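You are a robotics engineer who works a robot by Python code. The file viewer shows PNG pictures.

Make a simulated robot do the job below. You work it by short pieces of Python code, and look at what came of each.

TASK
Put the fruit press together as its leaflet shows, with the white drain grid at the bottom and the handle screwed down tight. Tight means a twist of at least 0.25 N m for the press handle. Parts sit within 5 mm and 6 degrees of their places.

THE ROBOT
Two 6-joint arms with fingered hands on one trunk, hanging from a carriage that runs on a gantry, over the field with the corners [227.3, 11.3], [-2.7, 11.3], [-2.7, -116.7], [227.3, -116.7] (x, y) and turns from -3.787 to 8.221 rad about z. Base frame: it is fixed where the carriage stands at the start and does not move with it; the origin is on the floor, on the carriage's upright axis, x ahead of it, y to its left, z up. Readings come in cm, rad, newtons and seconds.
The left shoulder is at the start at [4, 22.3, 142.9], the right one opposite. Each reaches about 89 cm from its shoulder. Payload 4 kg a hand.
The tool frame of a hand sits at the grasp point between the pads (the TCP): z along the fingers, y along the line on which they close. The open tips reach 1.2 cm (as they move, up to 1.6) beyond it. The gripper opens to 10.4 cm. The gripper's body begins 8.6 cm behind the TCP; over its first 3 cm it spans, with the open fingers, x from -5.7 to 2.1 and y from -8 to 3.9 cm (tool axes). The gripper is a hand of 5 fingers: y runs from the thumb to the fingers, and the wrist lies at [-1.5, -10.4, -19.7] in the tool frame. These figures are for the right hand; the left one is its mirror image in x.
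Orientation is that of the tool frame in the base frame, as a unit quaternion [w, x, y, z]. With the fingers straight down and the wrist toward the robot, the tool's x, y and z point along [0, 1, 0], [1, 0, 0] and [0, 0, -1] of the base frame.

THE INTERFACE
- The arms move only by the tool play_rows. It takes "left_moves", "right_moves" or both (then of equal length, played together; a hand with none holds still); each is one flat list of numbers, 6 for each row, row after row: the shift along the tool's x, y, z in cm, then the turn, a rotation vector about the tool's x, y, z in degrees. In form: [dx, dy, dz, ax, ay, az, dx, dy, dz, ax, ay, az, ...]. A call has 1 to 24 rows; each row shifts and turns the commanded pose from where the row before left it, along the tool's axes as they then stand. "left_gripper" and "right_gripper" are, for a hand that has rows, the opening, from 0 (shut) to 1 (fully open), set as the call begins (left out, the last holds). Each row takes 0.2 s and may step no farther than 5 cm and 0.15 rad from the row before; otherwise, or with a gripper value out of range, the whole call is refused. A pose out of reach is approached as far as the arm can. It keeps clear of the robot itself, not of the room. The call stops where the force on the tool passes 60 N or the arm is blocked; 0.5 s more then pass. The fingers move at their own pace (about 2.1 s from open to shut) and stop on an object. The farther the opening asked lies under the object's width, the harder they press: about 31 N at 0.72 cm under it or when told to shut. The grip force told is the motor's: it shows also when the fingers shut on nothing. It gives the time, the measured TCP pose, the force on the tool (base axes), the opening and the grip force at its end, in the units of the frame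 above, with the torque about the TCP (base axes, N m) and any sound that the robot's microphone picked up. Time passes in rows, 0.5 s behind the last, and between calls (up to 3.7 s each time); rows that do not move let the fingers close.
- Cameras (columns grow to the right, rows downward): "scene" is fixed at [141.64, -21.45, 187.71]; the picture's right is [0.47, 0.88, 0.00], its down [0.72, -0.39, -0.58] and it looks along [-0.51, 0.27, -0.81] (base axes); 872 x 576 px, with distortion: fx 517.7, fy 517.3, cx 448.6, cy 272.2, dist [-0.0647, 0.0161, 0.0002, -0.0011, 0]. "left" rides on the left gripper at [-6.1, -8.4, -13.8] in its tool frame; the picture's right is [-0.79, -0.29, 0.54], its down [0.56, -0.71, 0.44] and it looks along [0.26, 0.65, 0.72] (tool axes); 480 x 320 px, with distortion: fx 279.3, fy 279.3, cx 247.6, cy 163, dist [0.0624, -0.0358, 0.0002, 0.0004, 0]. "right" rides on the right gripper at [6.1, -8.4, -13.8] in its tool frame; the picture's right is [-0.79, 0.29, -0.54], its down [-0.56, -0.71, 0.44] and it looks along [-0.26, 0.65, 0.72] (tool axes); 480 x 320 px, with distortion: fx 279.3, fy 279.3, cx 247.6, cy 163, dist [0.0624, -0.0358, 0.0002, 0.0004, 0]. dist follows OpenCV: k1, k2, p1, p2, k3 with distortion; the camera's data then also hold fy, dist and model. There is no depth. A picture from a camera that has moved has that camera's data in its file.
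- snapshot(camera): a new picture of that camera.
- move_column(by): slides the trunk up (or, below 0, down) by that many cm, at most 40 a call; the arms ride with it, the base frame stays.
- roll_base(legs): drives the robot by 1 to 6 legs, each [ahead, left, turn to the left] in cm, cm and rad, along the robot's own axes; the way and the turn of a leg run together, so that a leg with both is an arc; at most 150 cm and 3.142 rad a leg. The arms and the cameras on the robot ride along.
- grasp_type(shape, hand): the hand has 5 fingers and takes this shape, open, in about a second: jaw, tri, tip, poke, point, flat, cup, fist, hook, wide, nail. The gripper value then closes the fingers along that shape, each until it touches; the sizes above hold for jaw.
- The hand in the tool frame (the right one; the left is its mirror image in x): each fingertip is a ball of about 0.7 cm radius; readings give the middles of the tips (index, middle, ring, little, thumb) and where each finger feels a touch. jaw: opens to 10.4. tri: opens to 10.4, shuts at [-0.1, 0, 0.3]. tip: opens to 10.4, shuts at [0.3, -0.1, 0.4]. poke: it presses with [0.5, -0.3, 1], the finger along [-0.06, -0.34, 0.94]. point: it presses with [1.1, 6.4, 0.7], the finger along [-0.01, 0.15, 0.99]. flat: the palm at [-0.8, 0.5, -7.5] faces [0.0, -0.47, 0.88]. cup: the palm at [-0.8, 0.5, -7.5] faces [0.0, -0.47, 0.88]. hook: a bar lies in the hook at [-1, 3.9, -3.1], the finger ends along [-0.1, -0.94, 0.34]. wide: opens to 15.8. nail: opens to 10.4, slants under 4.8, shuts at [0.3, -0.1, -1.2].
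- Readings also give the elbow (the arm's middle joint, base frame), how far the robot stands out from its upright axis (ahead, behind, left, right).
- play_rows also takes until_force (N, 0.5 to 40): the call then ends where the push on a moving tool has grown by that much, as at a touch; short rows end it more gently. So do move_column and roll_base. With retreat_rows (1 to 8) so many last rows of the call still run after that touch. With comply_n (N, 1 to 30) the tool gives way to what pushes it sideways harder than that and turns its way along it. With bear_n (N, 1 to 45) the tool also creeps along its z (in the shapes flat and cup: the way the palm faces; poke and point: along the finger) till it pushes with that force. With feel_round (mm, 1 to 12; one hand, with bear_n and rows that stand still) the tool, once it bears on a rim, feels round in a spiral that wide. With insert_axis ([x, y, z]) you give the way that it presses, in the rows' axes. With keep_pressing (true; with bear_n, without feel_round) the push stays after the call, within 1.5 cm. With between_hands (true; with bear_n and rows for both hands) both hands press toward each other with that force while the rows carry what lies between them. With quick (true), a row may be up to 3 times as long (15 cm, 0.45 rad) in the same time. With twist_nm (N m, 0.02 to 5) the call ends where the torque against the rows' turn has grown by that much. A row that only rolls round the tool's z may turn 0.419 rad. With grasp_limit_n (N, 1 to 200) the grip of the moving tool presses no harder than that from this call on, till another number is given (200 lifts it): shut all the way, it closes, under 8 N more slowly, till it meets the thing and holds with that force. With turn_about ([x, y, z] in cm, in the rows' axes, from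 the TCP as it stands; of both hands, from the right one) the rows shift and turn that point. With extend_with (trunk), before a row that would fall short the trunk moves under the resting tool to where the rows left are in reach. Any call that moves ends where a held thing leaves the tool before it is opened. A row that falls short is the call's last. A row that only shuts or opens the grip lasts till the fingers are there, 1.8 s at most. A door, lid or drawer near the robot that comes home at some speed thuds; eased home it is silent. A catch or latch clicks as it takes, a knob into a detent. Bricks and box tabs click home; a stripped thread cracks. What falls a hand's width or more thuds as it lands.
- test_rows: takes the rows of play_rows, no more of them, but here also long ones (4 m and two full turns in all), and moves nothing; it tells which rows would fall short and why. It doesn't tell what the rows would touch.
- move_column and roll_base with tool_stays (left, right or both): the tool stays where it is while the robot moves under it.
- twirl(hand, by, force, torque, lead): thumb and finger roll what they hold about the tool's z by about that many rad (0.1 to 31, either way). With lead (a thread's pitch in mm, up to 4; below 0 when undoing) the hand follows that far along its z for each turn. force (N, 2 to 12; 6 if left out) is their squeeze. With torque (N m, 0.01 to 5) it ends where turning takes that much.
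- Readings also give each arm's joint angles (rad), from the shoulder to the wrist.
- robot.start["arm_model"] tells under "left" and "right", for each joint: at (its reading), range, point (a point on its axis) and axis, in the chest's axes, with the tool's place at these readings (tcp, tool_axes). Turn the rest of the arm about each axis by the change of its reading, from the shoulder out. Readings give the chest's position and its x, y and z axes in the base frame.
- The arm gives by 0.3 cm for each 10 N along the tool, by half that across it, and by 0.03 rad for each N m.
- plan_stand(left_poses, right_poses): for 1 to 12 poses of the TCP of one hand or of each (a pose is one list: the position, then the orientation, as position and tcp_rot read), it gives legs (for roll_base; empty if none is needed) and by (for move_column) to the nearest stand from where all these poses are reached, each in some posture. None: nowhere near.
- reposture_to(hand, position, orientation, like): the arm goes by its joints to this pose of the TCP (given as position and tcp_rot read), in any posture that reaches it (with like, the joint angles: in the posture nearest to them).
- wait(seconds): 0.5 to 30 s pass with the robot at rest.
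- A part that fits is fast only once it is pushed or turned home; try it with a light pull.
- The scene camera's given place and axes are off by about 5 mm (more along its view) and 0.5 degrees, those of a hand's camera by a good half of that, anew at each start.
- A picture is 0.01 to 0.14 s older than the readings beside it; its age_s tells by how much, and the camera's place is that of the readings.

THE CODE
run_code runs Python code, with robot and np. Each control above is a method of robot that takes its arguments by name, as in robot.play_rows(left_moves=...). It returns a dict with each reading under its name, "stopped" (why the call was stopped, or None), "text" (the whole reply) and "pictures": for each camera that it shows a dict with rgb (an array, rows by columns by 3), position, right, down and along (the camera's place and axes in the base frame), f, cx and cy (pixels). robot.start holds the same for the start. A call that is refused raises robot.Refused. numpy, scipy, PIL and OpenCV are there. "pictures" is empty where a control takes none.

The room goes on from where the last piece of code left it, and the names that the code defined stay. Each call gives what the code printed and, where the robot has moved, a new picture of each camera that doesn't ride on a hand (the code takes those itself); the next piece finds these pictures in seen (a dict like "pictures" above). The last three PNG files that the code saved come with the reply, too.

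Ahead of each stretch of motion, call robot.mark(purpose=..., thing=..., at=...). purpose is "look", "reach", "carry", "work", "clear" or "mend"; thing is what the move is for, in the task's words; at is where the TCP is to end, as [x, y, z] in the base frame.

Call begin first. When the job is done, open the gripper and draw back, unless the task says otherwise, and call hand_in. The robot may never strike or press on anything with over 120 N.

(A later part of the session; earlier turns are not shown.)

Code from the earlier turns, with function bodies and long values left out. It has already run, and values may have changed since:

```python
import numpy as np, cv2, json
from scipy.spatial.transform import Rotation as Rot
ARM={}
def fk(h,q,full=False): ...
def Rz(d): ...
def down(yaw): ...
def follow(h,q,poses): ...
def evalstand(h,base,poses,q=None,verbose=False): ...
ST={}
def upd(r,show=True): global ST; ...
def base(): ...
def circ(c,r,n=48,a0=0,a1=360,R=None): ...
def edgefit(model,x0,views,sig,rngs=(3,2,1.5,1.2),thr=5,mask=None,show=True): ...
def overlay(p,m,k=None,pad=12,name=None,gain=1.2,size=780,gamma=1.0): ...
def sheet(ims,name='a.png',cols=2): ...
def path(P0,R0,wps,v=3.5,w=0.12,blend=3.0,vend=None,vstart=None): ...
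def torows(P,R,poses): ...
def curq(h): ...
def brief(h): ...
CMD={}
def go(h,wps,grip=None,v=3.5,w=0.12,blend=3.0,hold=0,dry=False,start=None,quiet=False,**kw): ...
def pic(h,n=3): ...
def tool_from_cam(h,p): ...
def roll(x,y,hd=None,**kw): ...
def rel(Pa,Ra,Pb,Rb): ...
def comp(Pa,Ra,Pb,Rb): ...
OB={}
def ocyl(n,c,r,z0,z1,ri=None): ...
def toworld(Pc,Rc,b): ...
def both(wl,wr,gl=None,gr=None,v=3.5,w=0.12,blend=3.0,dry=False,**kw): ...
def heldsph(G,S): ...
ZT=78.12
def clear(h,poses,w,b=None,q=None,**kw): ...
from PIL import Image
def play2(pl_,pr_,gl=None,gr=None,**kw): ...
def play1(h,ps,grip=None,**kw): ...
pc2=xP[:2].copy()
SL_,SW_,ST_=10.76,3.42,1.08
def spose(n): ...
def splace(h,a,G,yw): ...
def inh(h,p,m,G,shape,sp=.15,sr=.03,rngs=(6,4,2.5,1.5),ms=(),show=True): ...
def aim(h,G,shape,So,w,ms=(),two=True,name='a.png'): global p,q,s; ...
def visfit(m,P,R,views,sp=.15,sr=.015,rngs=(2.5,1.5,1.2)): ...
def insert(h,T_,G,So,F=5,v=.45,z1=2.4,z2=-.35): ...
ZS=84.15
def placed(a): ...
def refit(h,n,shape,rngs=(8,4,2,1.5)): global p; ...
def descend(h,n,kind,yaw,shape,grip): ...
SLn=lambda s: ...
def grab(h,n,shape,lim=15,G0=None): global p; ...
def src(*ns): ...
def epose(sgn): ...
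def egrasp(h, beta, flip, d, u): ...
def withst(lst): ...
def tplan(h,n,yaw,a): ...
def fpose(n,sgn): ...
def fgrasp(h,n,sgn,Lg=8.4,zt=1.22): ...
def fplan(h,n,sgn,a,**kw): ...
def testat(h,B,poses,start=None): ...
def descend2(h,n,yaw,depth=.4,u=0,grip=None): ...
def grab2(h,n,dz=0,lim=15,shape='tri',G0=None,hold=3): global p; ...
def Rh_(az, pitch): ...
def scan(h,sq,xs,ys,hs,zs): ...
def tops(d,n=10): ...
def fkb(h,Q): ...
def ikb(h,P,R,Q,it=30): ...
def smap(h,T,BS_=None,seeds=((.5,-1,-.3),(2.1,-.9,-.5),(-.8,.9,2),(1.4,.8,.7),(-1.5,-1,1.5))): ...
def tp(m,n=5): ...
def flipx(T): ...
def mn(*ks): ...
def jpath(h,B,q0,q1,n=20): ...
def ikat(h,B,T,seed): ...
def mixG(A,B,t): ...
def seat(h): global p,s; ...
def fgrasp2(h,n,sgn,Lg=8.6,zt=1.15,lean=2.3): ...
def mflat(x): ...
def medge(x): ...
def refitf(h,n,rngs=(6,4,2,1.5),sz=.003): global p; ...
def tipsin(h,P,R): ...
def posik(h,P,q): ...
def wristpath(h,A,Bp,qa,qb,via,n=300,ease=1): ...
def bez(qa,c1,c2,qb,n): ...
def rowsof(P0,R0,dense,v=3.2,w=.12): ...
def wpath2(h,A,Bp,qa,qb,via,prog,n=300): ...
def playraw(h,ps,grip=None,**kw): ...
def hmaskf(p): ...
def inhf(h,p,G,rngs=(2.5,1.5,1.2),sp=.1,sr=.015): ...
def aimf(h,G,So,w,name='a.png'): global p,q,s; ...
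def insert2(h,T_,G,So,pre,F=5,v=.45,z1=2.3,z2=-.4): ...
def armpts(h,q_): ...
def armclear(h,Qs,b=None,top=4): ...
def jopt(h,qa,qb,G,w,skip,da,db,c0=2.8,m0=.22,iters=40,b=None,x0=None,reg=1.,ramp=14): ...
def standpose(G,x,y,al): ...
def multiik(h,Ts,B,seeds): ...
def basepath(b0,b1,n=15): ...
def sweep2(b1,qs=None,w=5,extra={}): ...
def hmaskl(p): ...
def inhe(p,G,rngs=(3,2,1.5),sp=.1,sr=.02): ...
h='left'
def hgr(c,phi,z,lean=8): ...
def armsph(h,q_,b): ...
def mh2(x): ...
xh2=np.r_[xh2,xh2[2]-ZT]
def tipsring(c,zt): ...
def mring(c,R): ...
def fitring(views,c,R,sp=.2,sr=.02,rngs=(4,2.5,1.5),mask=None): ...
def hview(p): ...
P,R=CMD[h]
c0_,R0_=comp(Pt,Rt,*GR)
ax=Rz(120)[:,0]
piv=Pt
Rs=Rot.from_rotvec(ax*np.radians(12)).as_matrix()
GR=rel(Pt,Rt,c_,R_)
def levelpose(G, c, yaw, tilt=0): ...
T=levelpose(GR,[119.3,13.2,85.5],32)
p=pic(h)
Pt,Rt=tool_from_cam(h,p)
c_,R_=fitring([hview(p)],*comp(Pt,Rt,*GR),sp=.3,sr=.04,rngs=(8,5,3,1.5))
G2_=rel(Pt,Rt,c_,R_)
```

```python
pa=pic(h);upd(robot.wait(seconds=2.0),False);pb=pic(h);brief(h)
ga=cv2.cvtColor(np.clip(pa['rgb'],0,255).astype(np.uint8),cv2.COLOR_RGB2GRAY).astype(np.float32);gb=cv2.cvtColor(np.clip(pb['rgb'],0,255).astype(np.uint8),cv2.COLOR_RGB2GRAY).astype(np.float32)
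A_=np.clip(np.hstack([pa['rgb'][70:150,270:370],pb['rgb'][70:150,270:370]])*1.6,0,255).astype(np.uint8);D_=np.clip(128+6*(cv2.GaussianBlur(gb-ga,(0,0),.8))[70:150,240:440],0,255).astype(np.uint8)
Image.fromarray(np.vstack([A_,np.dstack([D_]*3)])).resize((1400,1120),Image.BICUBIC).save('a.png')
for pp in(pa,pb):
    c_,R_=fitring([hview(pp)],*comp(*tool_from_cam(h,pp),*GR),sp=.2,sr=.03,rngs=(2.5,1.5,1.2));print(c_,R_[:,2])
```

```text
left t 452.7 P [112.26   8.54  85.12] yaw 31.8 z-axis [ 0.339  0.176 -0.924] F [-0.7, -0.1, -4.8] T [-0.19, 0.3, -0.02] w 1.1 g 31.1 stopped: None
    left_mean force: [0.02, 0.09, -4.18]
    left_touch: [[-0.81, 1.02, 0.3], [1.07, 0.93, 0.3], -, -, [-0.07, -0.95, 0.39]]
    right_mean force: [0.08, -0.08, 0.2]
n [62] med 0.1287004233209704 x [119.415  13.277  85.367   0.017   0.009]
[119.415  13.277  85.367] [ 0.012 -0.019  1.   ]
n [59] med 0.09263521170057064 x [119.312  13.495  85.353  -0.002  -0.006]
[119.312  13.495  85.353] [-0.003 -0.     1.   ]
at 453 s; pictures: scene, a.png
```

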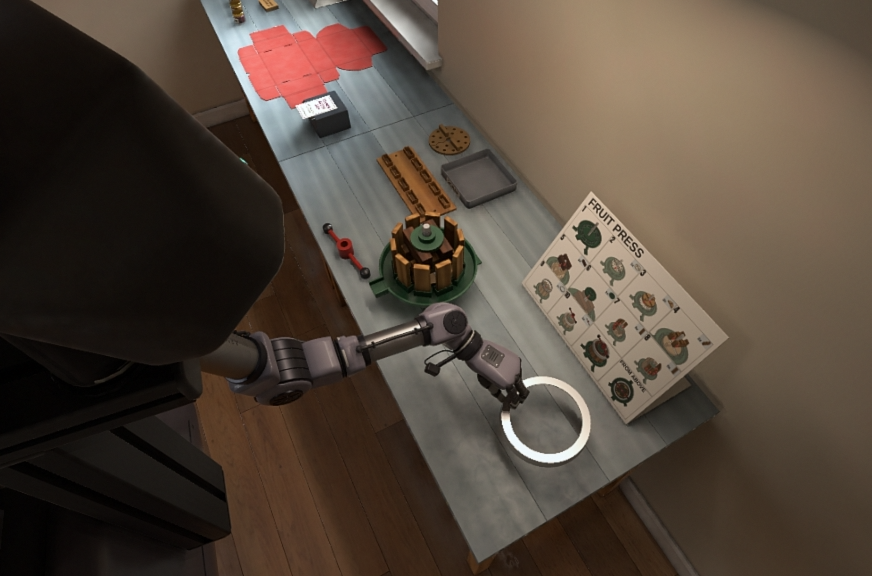

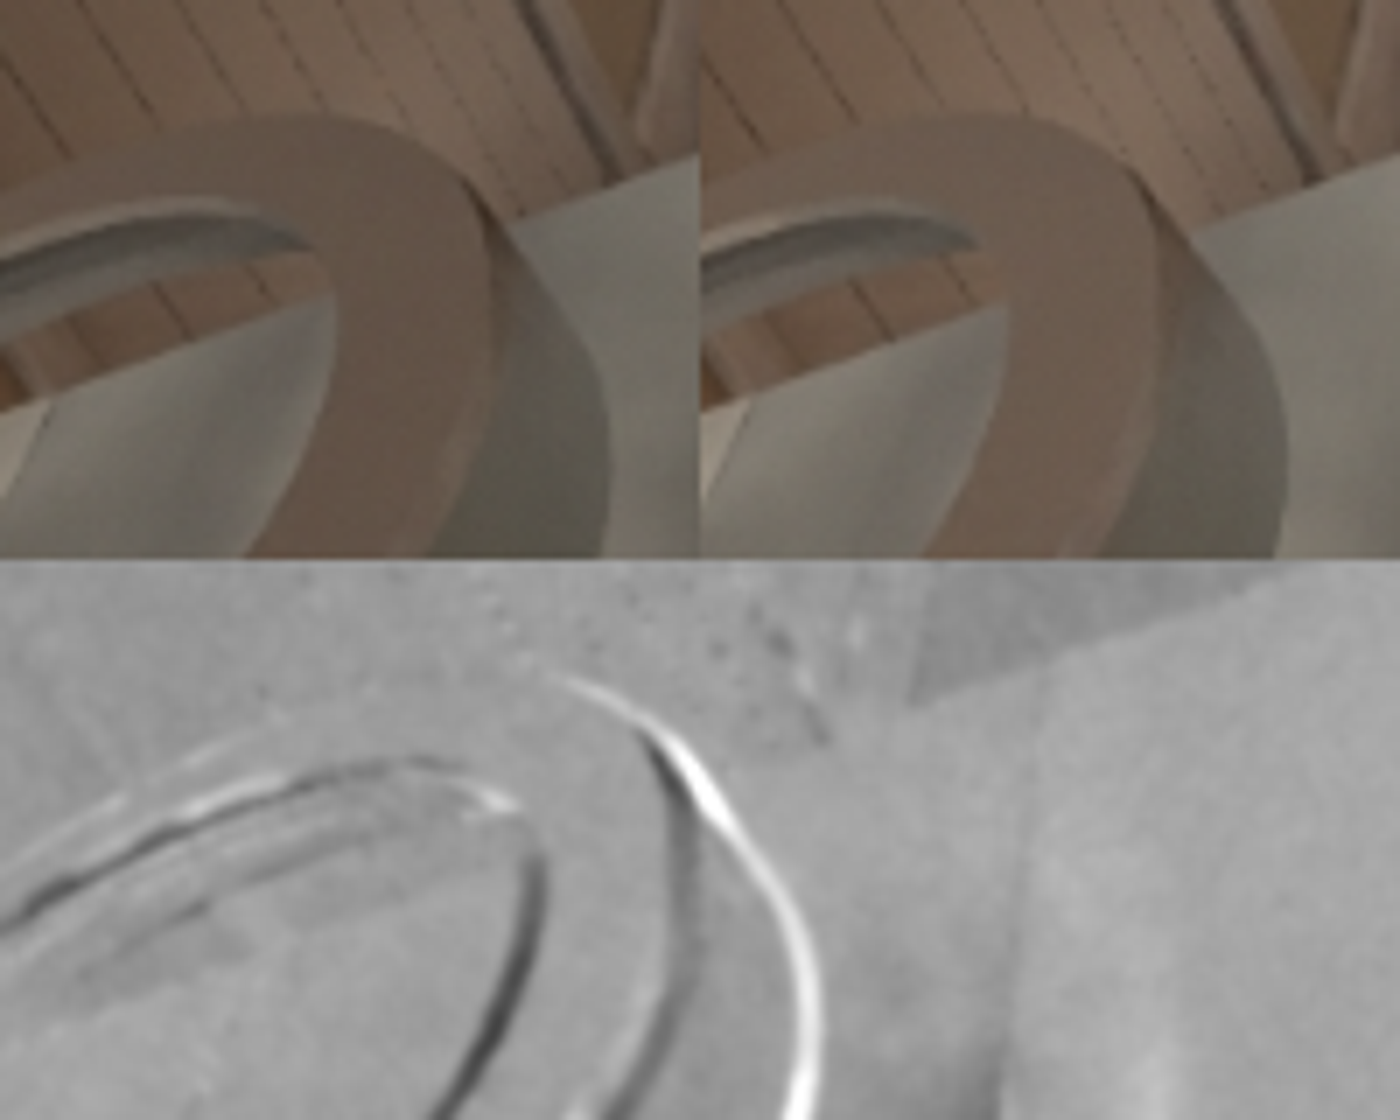

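```python
upd(robot.wait(seconds=1.0),False);pc_=pic(h)
for pp in(p,pa,pb,pc_):
    Tt=tool_from_cam(h,pp);c_,R_=fitring([hview(pp)],*comp(*Tt,*GR),sp=.2,sr=.03,rngs=(3,2,1.5,1.2));g_=rel(*Tt,c_,R_);print(pp.get('age_s'),g_[0],g_[1][:,2])
A_=np.clip(np.vstack([np.hstack([x['rgb'][70:150,280:370] for x in pr]) for pr in((p,pa),(pb,pc_))])*1.6,0,255).astype(np.uint8)
Image.fromarray(A_).resize((1260,1120),Image.BICUBIC).save('a.png')
```

```text
n [62] med 0.13060200939510166 x [119.42   13.281  85.366   0.018   0.009]
0.046 [0.222 7.845 2.969] [-0.05   0.382 -0.923]
n [62] med 0.12270246741320251 x [119.415  13.277  85.366   0.017   0.009]
0.046 [0.221 7.84  2.966] [-0.049  0.382 -0.923]
n [61] med 0.12380267960336938 x [119.291  13.489  85.362  -0.002  -0.006]
0.014 [0.462 7.843 2.958] [-0.026  0.379 -0.925]
n [60] med 0.10954281454733422 x [119.244  13.463  85.365   0.007   0.002]
0.014 [0.464 7.795 2.935] [-0.037  0.382 -0.924]
at 454 s; pictures: scene, a.png
```

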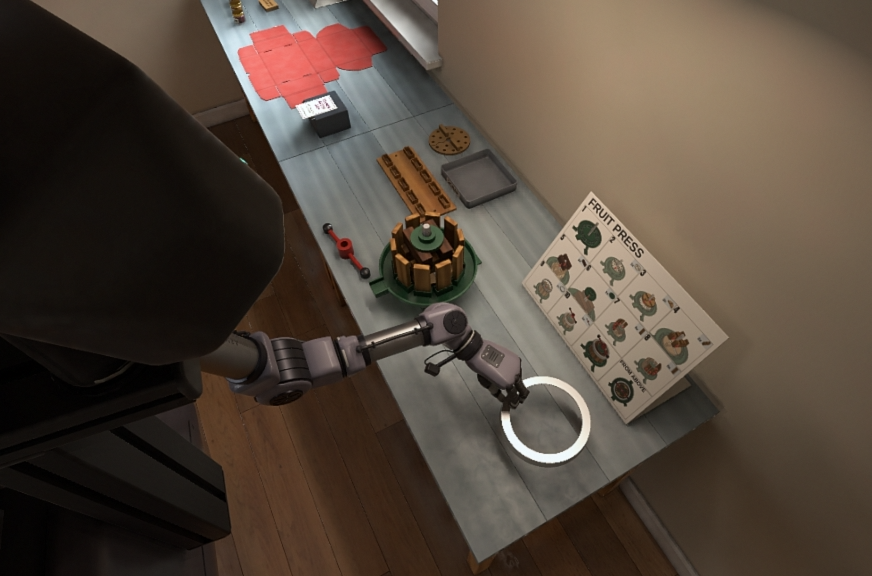

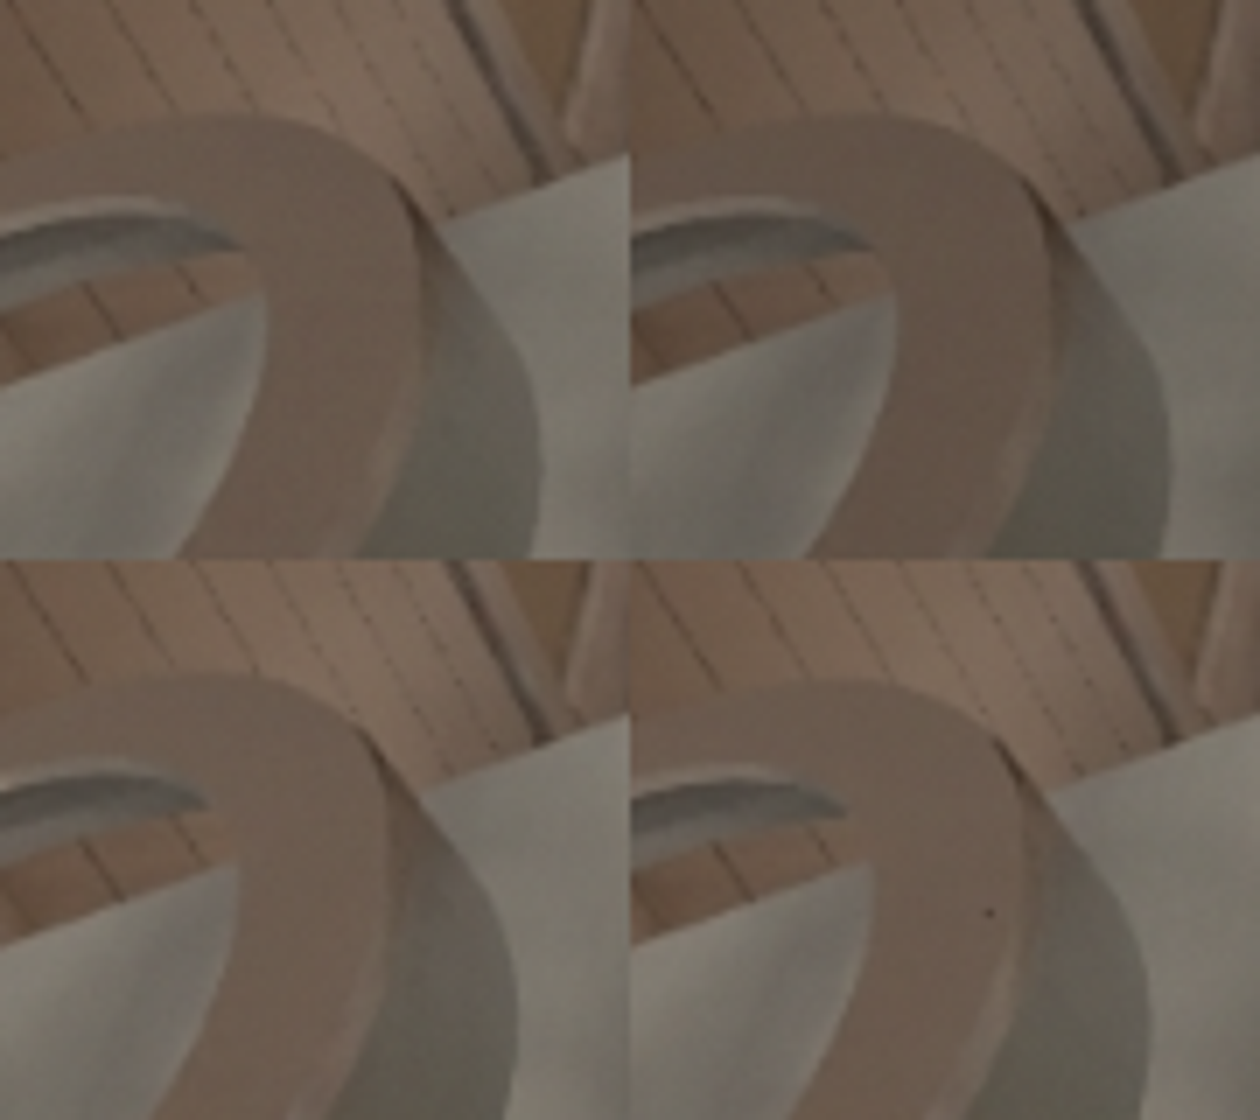

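```python
Tt=tool_from_cam(h,pc_);GR=rel(*Tt,c_,R_);ZH=ZS+SL_+.33
B5=np.array([(x,y,hd,142.9) for x in range(66,112,3) for y in range(-60,-35,3) for hd in range(50,101,5)],float);sd=((.3,-1.1,-.3),)
M5=dict(hp=smap(h,levelpose(GR,np.r_[pc2,ZH],90),B5,seeds=sd)[0],hpu=smap(h,levelpose(GR,np.r_[pc2,104],90),B5,seeds=sd)[0],hk=smap(h,(np.array([54.9,-5.4,81]),down(98.5)),B5,seeds=sd)[0],hku=smap(h,(np.array([56,-3,103]),down(98.5)),B5,seeds=sd)[0])
for yw in(140,80,20):M5['c%d'%yw]=smap(h,(np.r_[pc2,102.5],down(yw)),B5,seeds=sd)[0]
for a in(0,90,180,270):M5['k%d'%a]=smap(h,(np.r_[pc2+6*Rz(a)[:2,0],100],down(80)),B5,seeds=sd)[0]
m_=np.minimum.reduce(list(M5.values()))
for i in np.argsort(-m_)[:8]:print(B5[i],{k:round(float(M5[k][i]),2) for k in M5})
```

```text
[105.  -57.   80.  142.9] {'hp': 0.68, 'hpu': 0.59, 'hk': 0.56, 'hku': 0.42, 'c140': 0.48, 'c80': 0.72, 'c20': 0.44, 'k0': 0.57, 'k90': 0.66, 'k180': 0.83, 'k270': 0.77}
[102.  -57.   80.  142.9] {'hp': 0.6, 'hpu': 0.58, 'hk': 0.63, 'hku': 0.5, 'c140': 0.41, 'c80': 0.65, 'c20': 0.44, 'k0': 0.49, 'k90': 0.6, 'k180': 0.77, 'k270': 0.68}
[ 96.  -60.   75.  142.9] {'hp': 0.53, 'hpu': 0.59, 'hk': 0.71, 'hku': 0.52, 'c140': 0.4, 'c80': 0.62, 'c20': 0.49, 'k0': 0.47, 'k90': 0.59, 'k180': 0.75, 'k270': 0.63}
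[ 99.  -60.   75.  142.9] {'hp': 0.62, 'hpu': 0.61, 'hk': 0.64, 'hku': 0.4, 'c140': 0.46, 'c80': 0.7, 'c20': 0.48, 'k0': 0.54, 'k90': 0.64, 'k180': 0.81, 'k270': 0.72}
[108.  -54.   85.  142.9] {'hp': 0.67, 'hpu': 0.57, 'hk': 0.55, 'hku': 0.53, 'c140': 0.43, 'c80': 0.68, 'c20': 0.4, 'k0': 0.53, 'k90': 0.61, 'k180': 0.79, 'k270': 0.74}
[ 90.  -60.   70.  142.9] {'hp': 0.47, 'hpu': 0.5, 'hk': 0.79, 'hku': 0.38, 'c140': 0.39, 'c80': 0.61, 'c20': 0.51, 'k0': 0.45, 'k90': 0.59, 'k180': 0.75, 'k270': 0.6}
[111.  -54.   85.  142.9] {'hp': 0.75, 'hpu': 0.6, 'hk': 0.46, 'hku': 0.5, 'c140': 0.5, 'c80': 0.75, 'c20': 0.37, 'k0': 0.6, 'k90': 0.67, 'k180': 0.85, 'k270': 0.8}
[105.  -54.   85.  142.9] {'hp': 0.59, 'hpu': 0.55, 'hk': 0.62, 'hku': 0.59, 'c140': 0.37, 'c80': 0.61, 'c20': 0.39, 'k0': 0.45, 'k90': 0.56, 'k180': 0.73, 'k270': 0.65}
at 454 s; pictures: none, as the robot has not moved
```

```python
S5=(103.5,-56.5,80.5,142.9)
SRg=np.vstack([np.c_[circ([0,0,z_],r_,72)[:-1],np.full(72,k_)] for z_,r_,k_ in((-.2,7.55,.2),(-.2,8.3,.2),(-.25,8.8,.25),(-1.1,8.95,.2),(-2.07,9.1,.2))]);ex=heldsph(GR,SRg)
OB.pop('e1',None);sweep2(S5,w=1.1,extra={'left':ex});print(comp(*toworld(*fk(h,curq(h)),S5),*GR)[0])
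bs=basepath(base(),S5);print(clear(h,[toworld(*fk(h,curq(h)),B) for B in bs],1.1,extra=ex,skip=('table',)))
roll(*S5[:3]);brief(h)
p=pic(h);Pt,Rt=tool_from_cam(h,p);c_,R_=fitring([hview(p)],*comp(Pt,Rt,*GR),sp=.2,sr=.03,rngs=(5,3,1.5,1.2));G2_=rel(Pt,Rt,c_,R_);print(c_,R_[:,2],GR[0],G2_[0],G2_[1][:,2])
overlay(p,mring(c_,R_),gamma=.8,size=800,pad=15,gain=1.6,name='a.png')
```

```text
left [(4.96, 'table', 'held', 14), (5.62, 'k288', 'wrist', 13)] (5.21, 'k288', 0)
right [(42.94, 'table', 'little', 13), (77.8, 'leaflet', 'middle', 0)] (58.88, 'table', 0)
[101.616   2.868  85.557]
[(5.62, 'k288', 'wrist', 13), (5.91, 'k324', 'palm', 14), (6.82, 'rim', 'little', 14), (7.14, 'k252', 'wrist', 14)]
base [104.37 -56.1   80.71 142.8 ] stopped in leg 1: the held thing left the tool; the commanded pose is now the measured one []
left t 456.6 P [95.06 -1.   85.46] yaw 29.5 z-axis [ 0.352  0.166 -0.921] F [-0.8, 0.2, -0.5] T [-0.02, 0.0, 0.0] w 0.0 g 30.9 stopped: stopped in leg 1: the held thing left the tool; the commanded pose is now the measured one
    stopped in leg 1: the held thing left the tool; the commanded pose is now the measured one
n [13] med 0.2796831398091762 x [102.317   3.758  85.664  -0.027  -0.022]
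[102.317   3.758  85.664] [-0.024  0.014  1.   ] [0.464 7.795 2.935] [0.644 7.927 3.026] [-0.003  0.376 -0.927]
at 457 s; pictures: scene, a.png
```

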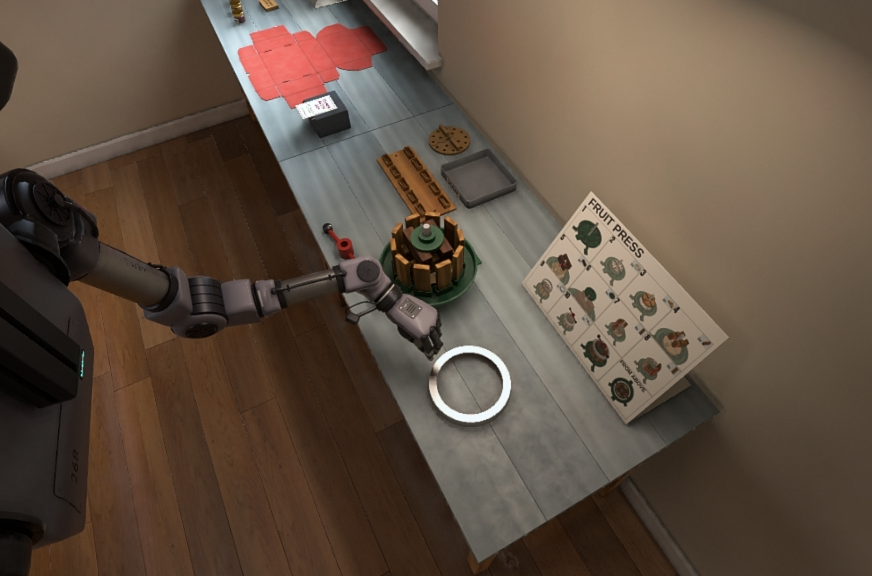

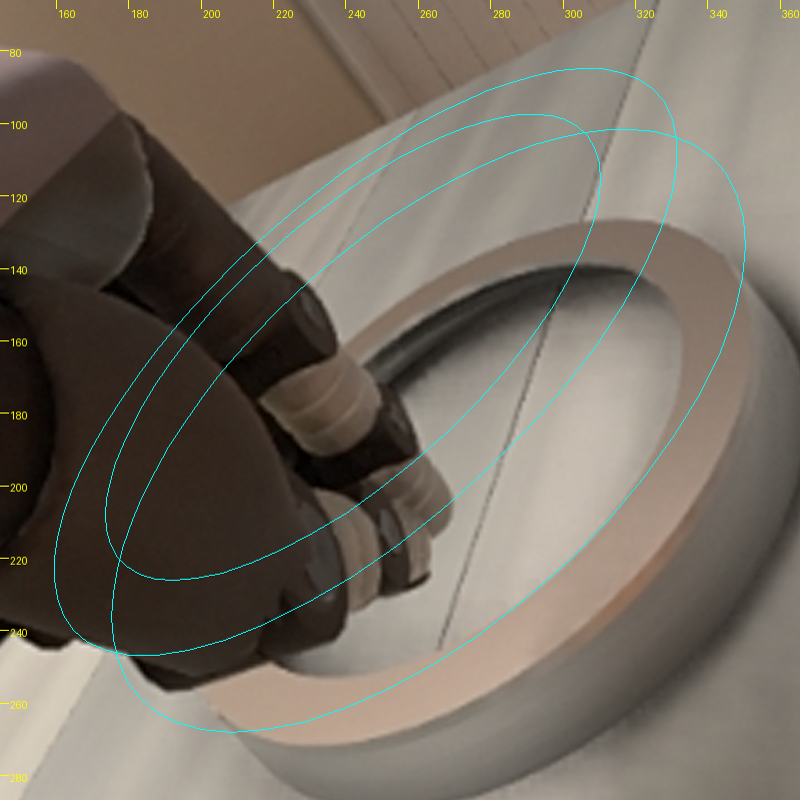

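```python
import inspect
s=robot.snapshot(camera='scene')
print(s.keys())
from PIL import Image
im=s['pictures']['scene']['rgb']
Image.fromarray(im).resize((1744,1152),Image.LANCZOS).save('/tmp/sc.png')
print(xh2)
```

```text
dict_keys(['stopped', 'text', 'taken', 'pictures'])
[119.724  13.518  80.385   9.      7.337   9.291   2.265]
at 459 s; pictures: sc.png
```

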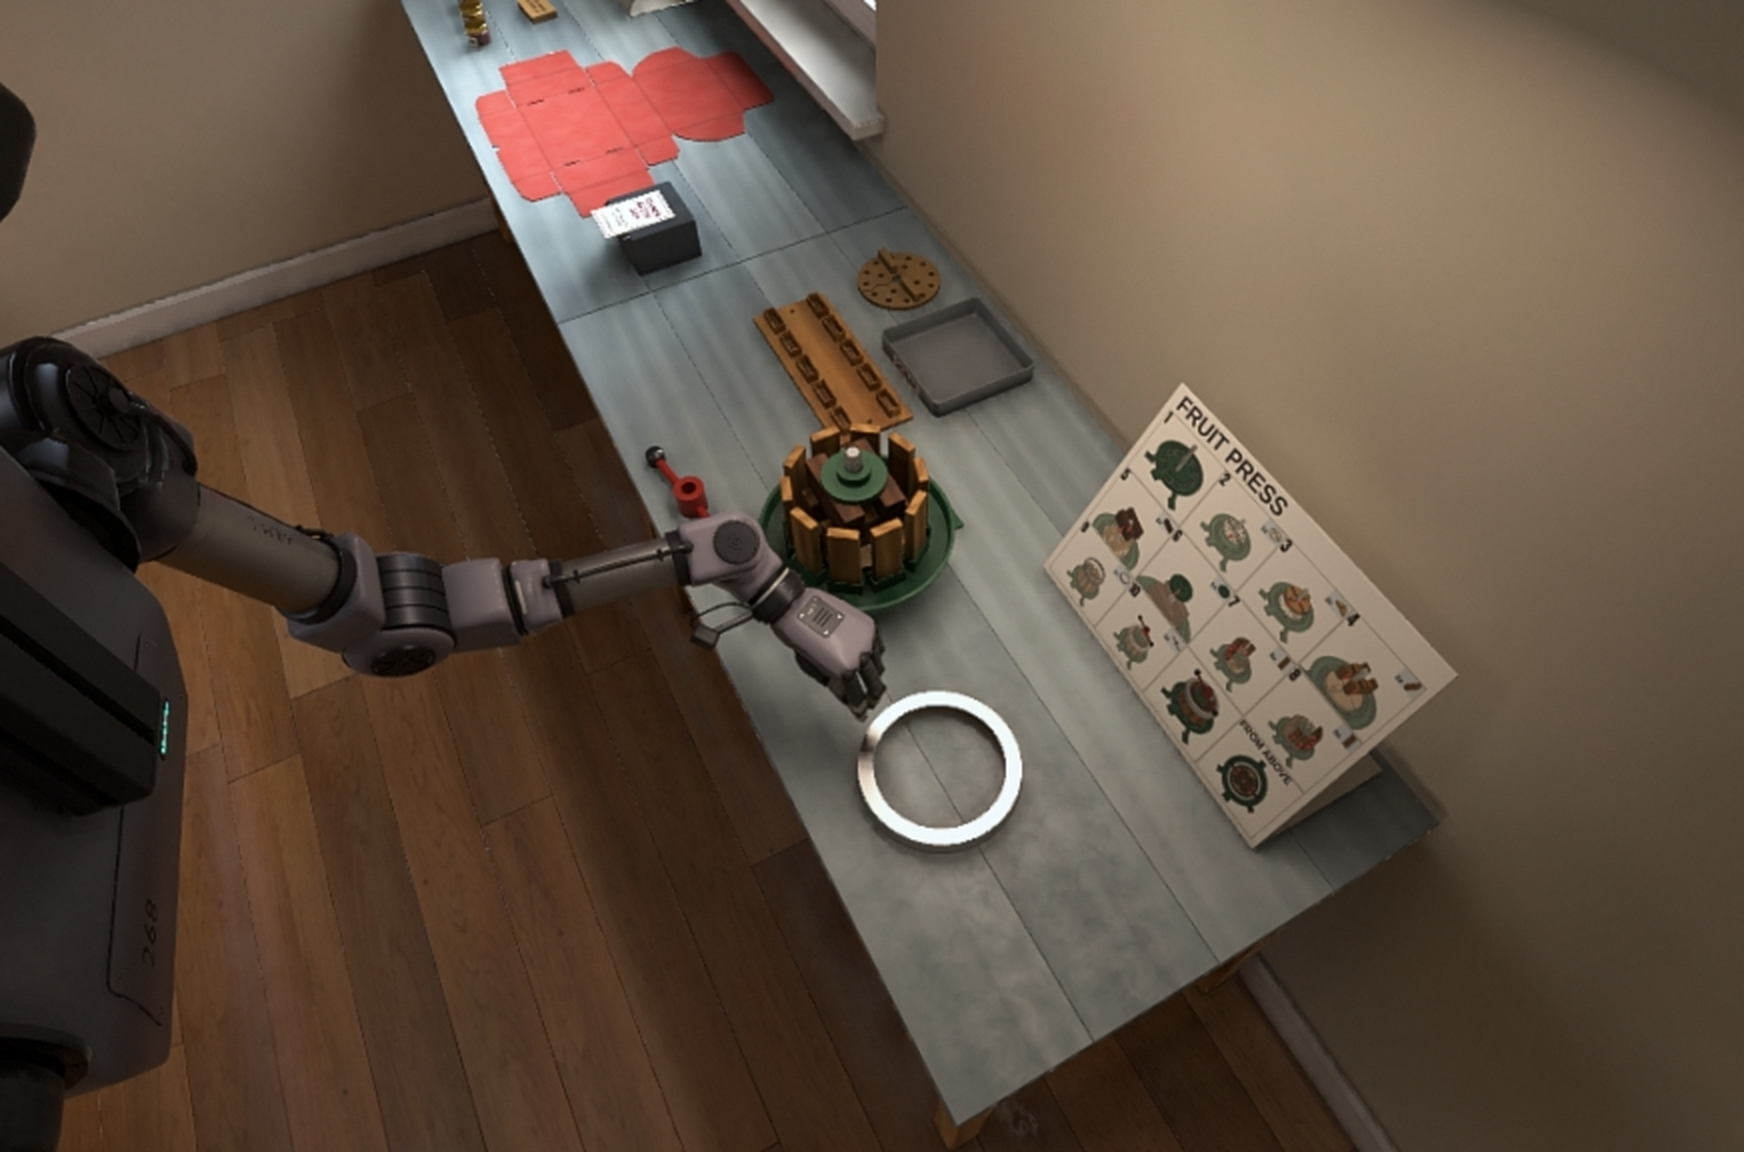

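```python
s=pic('scene');sv=SLn(s);h='left';pl=pic('left')
f=lambda x:mh2(np.r_[x,xh2[2:]])
x=edgefit(f,[102.5,3],[sv],[2,2],rngs=(8,4,2,1.5))
xl=edgefit(f,x,[hview(pl)],[2,2],rngs=(10,5,2,1.5))
xb=edgefit(f,x,[sv,hview(pl)],[2,2],rngs=(4,2,1.5))
sheet([overlay(sv,f(xb)),overlay(pl,f(xb))],'/tmp/a.png') if 0 else None
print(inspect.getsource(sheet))
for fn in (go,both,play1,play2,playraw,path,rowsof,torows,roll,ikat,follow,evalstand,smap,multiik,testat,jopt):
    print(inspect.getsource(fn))
```

```text
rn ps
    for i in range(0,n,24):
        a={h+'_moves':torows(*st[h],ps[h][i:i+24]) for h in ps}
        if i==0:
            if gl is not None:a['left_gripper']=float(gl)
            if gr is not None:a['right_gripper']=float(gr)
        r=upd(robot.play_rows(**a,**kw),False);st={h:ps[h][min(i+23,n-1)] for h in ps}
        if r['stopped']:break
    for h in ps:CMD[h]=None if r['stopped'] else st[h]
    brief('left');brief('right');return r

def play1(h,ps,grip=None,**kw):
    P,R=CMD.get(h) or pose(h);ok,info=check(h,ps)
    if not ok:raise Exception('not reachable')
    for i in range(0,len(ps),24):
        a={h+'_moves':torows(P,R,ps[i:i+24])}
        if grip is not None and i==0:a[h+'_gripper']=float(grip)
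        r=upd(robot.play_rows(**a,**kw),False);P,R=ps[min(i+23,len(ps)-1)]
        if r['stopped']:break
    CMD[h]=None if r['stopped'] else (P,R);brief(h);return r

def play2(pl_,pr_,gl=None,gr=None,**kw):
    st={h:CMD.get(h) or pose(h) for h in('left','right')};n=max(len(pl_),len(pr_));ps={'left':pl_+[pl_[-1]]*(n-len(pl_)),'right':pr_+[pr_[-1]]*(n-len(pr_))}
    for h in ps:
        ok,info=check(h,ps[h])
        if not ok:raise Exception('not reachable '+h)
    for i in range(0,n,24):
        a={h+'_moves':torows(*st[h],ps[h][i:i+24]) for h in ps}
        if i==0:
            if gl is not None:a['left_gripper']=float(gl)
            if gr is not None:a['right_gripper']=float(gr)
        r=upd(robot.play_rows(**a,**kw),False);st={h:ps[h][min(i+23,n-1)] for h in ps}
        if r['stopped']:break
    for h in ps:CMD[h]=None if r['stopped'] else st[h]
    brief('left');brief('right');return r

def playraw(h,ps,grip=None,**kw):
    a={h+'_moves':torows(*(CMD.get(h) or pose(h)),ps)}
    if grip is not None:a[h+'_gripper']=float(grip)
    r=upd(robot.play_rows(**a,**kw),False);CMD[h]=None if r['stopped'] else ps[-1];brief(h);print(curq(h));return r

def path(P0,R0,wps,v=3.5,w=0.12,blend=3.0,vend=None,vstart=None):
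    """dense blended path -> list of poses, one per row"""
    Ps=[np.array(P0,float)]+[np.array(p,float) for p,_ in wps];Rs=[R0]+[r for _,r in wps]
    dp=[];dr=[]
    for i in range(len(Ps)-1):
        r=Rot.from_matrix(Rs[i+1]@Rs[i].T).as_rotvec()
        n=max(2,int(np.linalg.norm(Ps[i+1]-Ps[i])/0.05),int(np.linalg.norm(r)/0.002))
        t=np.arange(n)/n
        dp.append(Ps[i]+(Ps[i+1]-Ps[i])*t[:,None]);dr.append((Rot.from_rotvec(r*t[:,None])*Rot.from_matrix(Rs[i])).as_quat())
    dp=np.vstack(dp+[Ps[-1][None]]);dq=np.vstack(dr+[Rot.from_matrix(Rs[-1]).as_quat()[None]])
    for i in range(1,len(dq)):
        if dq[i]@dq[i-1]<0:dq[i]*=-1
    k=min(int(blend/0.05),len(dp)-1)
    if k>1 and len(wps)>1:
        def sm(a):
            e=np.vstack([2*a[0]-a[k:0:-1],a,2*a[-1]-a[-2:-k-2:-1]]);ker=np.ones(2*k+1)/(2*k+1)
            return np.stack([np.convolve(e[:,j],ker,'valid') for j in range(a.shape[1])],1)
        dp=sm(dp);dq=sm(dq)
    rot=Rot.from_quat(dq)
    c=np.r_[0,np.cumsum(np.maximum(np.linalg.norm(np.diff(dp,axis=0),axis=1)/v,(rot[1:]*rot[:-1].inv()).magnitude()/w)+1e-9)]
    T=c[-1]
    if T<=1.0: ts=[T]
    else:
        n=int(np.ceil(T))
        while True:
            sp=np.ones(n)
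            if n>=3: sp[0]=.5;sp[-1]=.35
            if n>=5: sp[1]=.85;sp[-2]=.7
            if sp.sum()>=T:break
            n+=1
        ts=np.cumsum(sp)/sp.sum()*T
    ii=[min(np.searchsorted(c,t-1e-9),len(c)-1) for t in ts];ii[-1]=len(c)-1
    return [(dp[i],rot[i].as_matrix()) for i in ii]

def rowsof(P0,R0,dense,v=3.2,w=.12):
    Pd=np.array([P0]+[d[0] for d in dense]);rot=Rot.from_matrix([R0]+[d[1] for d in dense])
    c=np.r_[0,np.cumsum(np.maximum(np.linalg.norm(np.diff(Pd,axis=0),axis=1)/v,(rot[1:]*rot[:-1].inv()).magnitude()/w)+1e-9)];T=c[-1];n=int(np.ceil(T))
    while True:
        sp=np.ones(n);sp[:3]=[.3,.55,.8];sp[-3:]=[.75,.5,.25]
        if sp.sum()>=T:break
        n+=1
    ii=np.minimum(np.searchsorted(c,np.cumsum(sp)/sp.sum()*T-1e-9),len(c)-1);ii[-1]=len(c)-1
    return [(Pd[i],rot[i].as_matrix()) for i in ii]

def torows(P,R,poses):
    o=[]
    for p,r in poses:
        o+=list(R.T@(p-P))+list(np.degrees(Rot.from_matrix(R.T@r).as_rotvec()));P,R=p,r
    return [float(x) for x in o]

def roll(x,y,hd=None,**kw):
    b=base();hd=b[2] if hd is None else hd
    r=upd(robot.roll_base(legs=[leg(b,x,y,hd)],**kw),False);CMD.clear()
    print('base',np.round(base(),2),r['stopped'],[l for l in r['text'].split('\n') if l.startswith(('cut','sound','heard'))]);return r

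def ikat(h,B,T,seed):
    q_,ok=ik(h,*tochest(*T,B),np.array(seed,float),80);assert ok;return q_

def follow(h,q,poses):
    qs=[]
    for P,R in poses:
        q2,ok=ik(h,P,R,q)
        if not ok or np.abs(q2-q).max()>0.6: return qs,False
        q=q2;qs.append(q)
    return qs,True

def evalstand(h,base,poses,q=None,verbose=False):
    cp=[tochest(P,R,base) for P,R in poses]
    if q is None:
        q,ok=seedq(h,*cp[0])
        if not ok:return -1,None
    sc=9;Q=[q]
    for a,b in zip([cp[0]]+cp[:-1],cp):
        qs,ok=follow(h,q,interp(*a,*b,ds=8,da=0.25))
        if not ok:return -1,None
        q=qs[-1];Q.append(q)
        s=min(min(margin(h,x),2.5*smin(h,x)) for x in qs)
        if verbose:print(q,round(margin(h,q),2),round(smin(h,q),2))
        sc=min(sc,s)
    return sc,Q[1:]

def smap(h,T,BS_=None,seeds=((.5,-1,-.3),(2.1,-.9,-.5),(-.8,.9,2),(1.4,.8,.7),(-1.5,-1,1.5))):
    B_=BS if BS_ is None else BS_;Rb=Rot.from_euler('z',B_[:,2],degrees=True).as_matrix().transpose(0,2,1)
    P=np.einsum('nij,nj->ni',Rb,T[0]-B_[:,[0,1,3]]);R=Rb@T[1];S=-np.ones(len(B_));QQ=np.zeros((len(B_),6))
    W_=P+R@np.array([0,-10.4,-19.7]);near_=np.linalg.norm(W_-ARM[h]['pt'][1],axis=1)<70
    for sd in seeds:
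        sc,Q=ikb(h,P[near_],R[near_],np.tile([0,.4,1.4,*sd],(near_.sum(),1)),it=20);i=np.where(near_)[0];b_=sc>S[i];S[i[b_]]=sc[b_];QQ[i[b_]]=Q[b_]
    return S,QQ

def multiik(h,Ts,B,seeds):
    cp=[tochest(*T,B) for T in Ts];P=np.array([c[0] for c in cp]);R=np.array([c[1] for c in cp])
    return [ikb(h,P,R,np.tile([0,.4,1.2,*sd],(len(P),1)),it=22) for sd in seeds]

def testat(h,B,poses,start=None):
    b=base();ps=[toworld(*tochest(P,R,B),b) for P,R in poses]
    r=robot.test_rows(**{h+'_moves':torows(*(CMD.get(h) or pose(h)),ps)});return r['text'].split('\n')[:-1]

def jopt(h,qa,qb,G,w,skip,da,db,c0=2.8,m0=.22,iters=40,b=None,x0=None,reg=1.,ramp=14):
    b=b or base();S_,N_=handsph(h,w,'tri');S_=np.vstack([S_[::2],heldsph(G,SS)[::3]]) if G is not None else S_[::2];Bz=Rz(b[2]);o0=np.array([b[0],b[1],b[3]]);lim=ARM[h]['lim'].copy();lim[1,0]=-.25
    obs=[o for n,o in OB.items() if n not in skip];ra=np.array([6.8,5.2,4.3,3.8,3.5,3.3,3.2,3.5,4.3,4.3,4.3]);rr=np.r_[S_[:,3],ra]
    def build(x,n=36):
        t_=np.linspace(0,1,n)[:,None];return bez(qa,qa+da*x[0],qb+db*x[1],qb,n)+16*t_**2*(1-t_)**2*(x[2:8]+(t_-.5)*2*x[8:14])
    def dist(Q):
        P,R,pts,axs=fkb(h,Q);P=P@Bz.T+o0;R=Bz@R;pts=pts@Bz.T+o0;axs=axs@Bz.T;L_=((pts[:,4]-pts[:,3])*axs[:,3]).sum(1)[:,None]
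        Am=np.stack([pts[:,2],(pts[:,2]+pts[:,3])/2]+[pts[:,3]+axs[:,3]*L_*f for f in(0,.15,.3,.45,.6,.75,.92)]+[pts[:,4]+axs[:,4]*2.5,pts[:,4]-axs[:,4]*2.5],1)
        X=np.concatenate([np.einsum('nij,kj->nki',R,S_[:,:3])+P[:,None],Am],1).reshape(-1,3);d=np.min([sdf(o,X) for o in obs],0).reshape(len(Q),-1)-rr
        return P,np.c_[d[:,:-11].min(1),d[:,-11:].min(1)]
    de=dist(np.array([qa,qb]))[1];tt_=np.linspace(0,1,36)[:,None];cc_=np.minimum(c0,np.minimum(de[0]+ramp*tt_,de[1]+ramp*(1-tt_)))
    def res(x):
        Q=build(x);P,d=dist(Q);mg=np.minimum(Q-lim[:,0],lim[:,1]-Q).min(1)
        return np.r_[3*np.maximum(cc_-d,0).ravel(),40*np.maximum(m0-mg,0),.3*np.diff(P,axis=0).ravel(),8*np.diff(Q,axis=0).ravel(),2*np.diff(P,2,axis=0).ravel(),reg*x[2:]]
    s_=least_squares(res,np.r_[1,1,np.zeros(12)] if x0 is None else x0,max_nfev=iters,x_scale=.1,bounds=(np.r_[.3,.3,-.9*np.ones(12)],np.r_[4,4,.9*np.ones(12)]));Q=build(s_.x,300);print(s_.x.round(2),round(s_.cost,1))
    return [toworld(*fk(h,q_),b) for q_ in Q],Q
at 461 s; pictures: none, as the robot has not moved
```

```python
print(x,xl,xb)
sheet([overlay(sv,f(xb)),overlay(pl,f(xb))],'/tmp/a.png') if 'name' in inspect.signature(sheet).parameters else None
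print(ARM['right']['lim'],ARM['left']['lim']);print(curq('left'),curq('right'));brief('left');brief('right')
```

```text
[102.82    3.205] [103.104   3.154] [102.702   3.249]
[[-1.152  2.967]
 [-0.401  2.566]
 [ 0.035  2.513]
 [-2.862  2.862]
 [-2.007  2.007]
 [-3.002  3.002]] [[-1.152  2.967]
 [-0.401  2.566]
 [ 0.035  2.513]
 [-2.862  2.862]
 [-2.007  2.007]
 [-3.002  3.002]]
[ 0.199  0.154  1.295  1.141 -1.011 -1.276] [-0.969  0.916  1.381  0.073  1.332  2.033]
left t 456.6 P [95.06 -1.   85.46] yaw 29.5 z-axis [ 0.352  0.166 -0.921] F [-0.8, 0.2, -0.5] T [-0.02, 0.0, 0.0] w 0.0 g 30.9 stopped: stopped in leg 1: the held thing left the tool; the commanded pose is now the measured one
    stopped in leg 1: the held thing left the tool; the commanded pose is now the measured one
right t 456.6 P [149.94 -44.97 105.07] yaw 70.1 z-axis [-0.94   0.34   0.008] F [-0.1, -0.5, -0.6] T [0.01, -0.04, -0.01] w 5.15 g 0.2 stopped: stopped in leg 1: the held thing left the tool; the commanded pose is now the measured one
    stopped in leg 1: the held thing left the tool; the commanded pose is now the measured one
at 461 s; pictures: a.png
```

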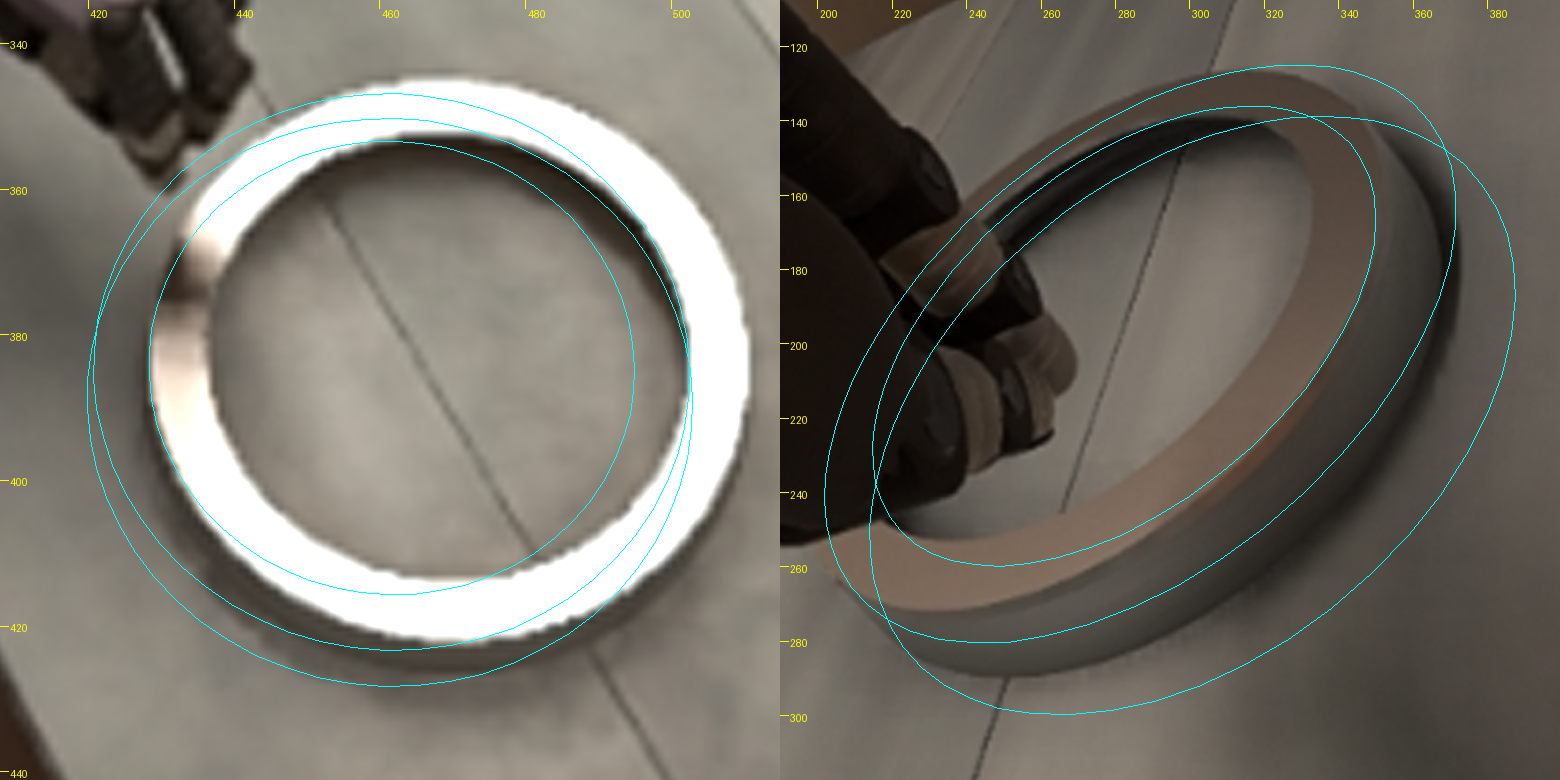

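```python
x=edgefit(f,[103.1,5.1],[sv],[2,2],rngs=(3,2,1.5))
xl=edgefit(f,x,[hview(pl)],[2,2],rngs=(5,3,2,1.5))
xb=edgefit(f,x,[sv,hview(pl)],[2,2],rngs=(3,2,1.5))
sheet([overlay(sv,f(xb)),overlay(pl,f(xb))],'/tmp/a.png')
print(ARM['right']['pt'],ARM['right']['ax'],ARM['right']['q0'])
print(ST['text'])
```

```text
n [136] med 0.24641907213339326 x [103.206   4.92 ]
n [74] med 0.12835896224047524 x [103.346   4.816]
n [139, 75] med 0.33694185765518186 x [103.299   4.851]
[[  4.   -15.23   0.  ]
 [  4.   -22.3    0.  ]
 [ 14.44 -53.64  10.11]
 [ 21.84 -50.68   3.52]
 [ 38.24 -40.11  -6.45]
 [ 41.56 -40.11 -10.84]] [[ 0.    -1.     0.   ]
 [-0.83   0.     0.558]
 [ 0.508  0.413  0.756]
 [ 0.544  0.527 -0.654]
 [ 0.796 -0.078  0.6  ]
 [ 0.602  0.    -0.799]] [-0.592  1.997  2.187  0.599 -0.556  1.493]
time_s: 456.6
left_position: [95.06, -1.0, 85.46]
left_tcp_rot: [0.112, 0.496, 0.845, 0.164]
left_contact_force: [-0.8, 0.2, -0.5]
left_torque: [-0.02, 0.0, 0.0]
left_width: 0.0
left_gripper_force: 30.9
left_shape: tri
left_fingertips: [[-0.55, 0.56, 0.42], [0.99, 0.0, 0.26], [2.62, -0.65, -6.41], [4.22, -0.94, -6.88], [-0.05, 0.03, 0.04]]
left_joint angles: [0.199, 0.154, 0.0, 1.295, 1.141, -1.011, -1.276]
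left_elbow: [79.14, -38.14, 110.11]
right_position: [149.94, -44.97, 105.07]
right_tcp_rot: [0.7, -0.125, -0.693, -0.119]
right_contact_force: [-0.1, -0.5, -0.6]
right_torque: [0.01, -0.04, -0.01]
right_width: 5.15
right_gripper_force: 0.2
right_shape: tri
right_fingertips: [[0.82, 3.36, 0.44], [-0.98, 3.32, 0.36], [-2.61, -0.64, -5.58], [-4.14, -1.04, -6.19], [0.0, -3.42, 0.29]]
right_joint angles: [-0.969, 0.916, 0.0, 1.381, 0.073, 1.332, 2.033]
right_elbow: [151.25, -75.73, 128.48]
trunk travel left (down, up): [-68.1, 11.9]
robot x, y, heading: [104.24, -55.77, 1.403]
stands out: [57.2, 19.7, 38.6, 66.4]
chest position: [104.37, -56.1, 142.8]
chest axes: [[0.1615, 0.9869, 0.0], [-0.9869, 0.1615, 0.0], [0.0, 0.0, 1.0]]
stopped in leg 1: the held thing left the tool; the commanded pose is now the measured one
at 461 s; pictures: a.png
```

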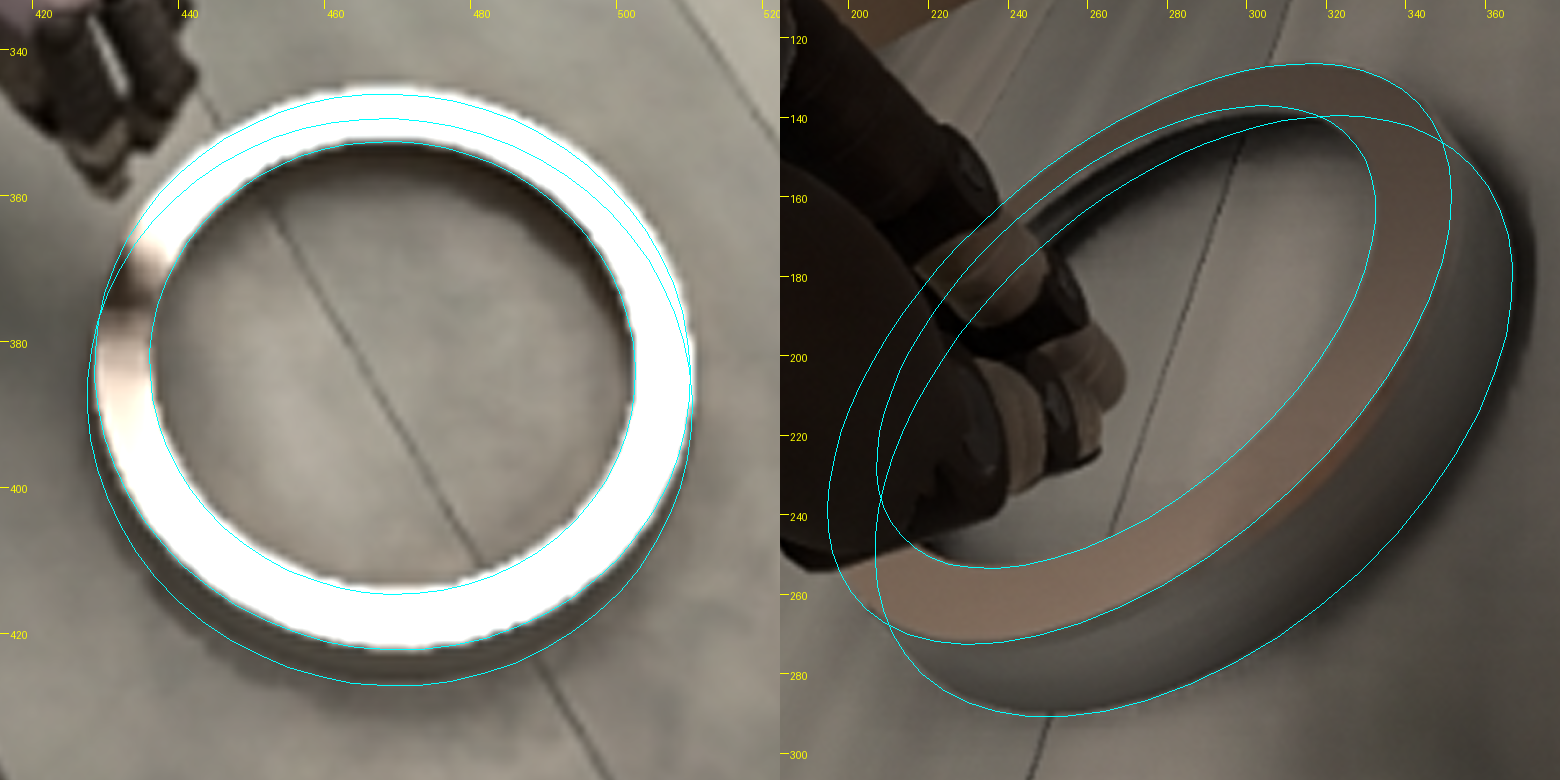

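```python
cH=np.array([103.3,4.86]);ZHb=80.385;ZH=95.2
ocyl('hoop',cH,9.25,ZT,ZHb,7.34)
XS,YS,HS=np.meshgrid(np.arange(60,116,2.),np.arange(-62,-30,2.),np.arange(60,121,5.),indexing='ij')
def maps(z0,lean,seeds,dphi=0):
    B_=np.c_[XS.ravel(),YS.ravel(),HS.ravel(),np.full(XS.size,z0)]
    o={}
    for nm,c,z in(('pick',cH,80.0),('over',pc2,103.3),('seat',pc2,94.9)):
        dp=dphi if nm=='pick' else 0
        l=smap('left',hgr(c,180+dp,z,lean),B_,seeds=seeds)[0];r=smap('right',hgr(c,dp,z,lean),B_,seeds=seeds)[0]
        o[nm]=np.minimum(l,r)
    return B_,o
for lean in(12,20):
  for z0 in(142.8,152):
    B_,o=maps(z0,lean,((1.,-1,-1.),))
    for k,v in list(o.items())+[('press',np.minimum(o['over'],o['seat'])),('all',np.minimum(o['pick'],np.minimum(o['over'],o['seat'])))]:
        i=v.argmax();print(lean,z0,k,B_[i],round(v[i],2))
```

```text
12 142.8 pick [104.  -44.   90.  142.8] 0.25
12 142.8 over [ 68.  -52.   85.  142.8] 0.26
12 142.8 seat [ 78.  -48.   95.  142.8] 0.25
12 142.8 press [ 74.  -50.   90.  142.8] 0.24
12 142.8 all [ 92.  -40.  100.  142.8] -0.06
12 152 pick [100. -32.  85. 152.] 0.27
12 152 over [ 78. -48.  95. 152.] 0.26
12 152 seat [ 78. -42.  95. 152.] 0.25
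12 152 press [ 78. -42.  95. 152.] 0.24
12 152 all [ 60. -62.  60. 152.] -1.0
20 142.8 pick [100.  -32.   85.  142.8] 0.31
20 142.8 over [ 68.  -50.   85.  142.8] 0.3
20 142.8 seat [ 78.  -44.   95.  142.8] 0.31
20 142.8 press [ 74.  -48.   90.  142.8] 0.28
20 142.8 all [ 88.  -40.   95.  142.8] 0.01
20 152 pick [104. -32.  90. 152.] 0.06
20 152 over [ 78. -44.  95. 152.] 0.31
20 152 seat [ 78. -40.  95. 152.] 0.31
20 152 press [ 78. -40.  95. 152.] 0.3
20 152 all [ 60. -62.  60. 152.] -1.0
at 461 s; pictures: none, as the robot has not moved
```

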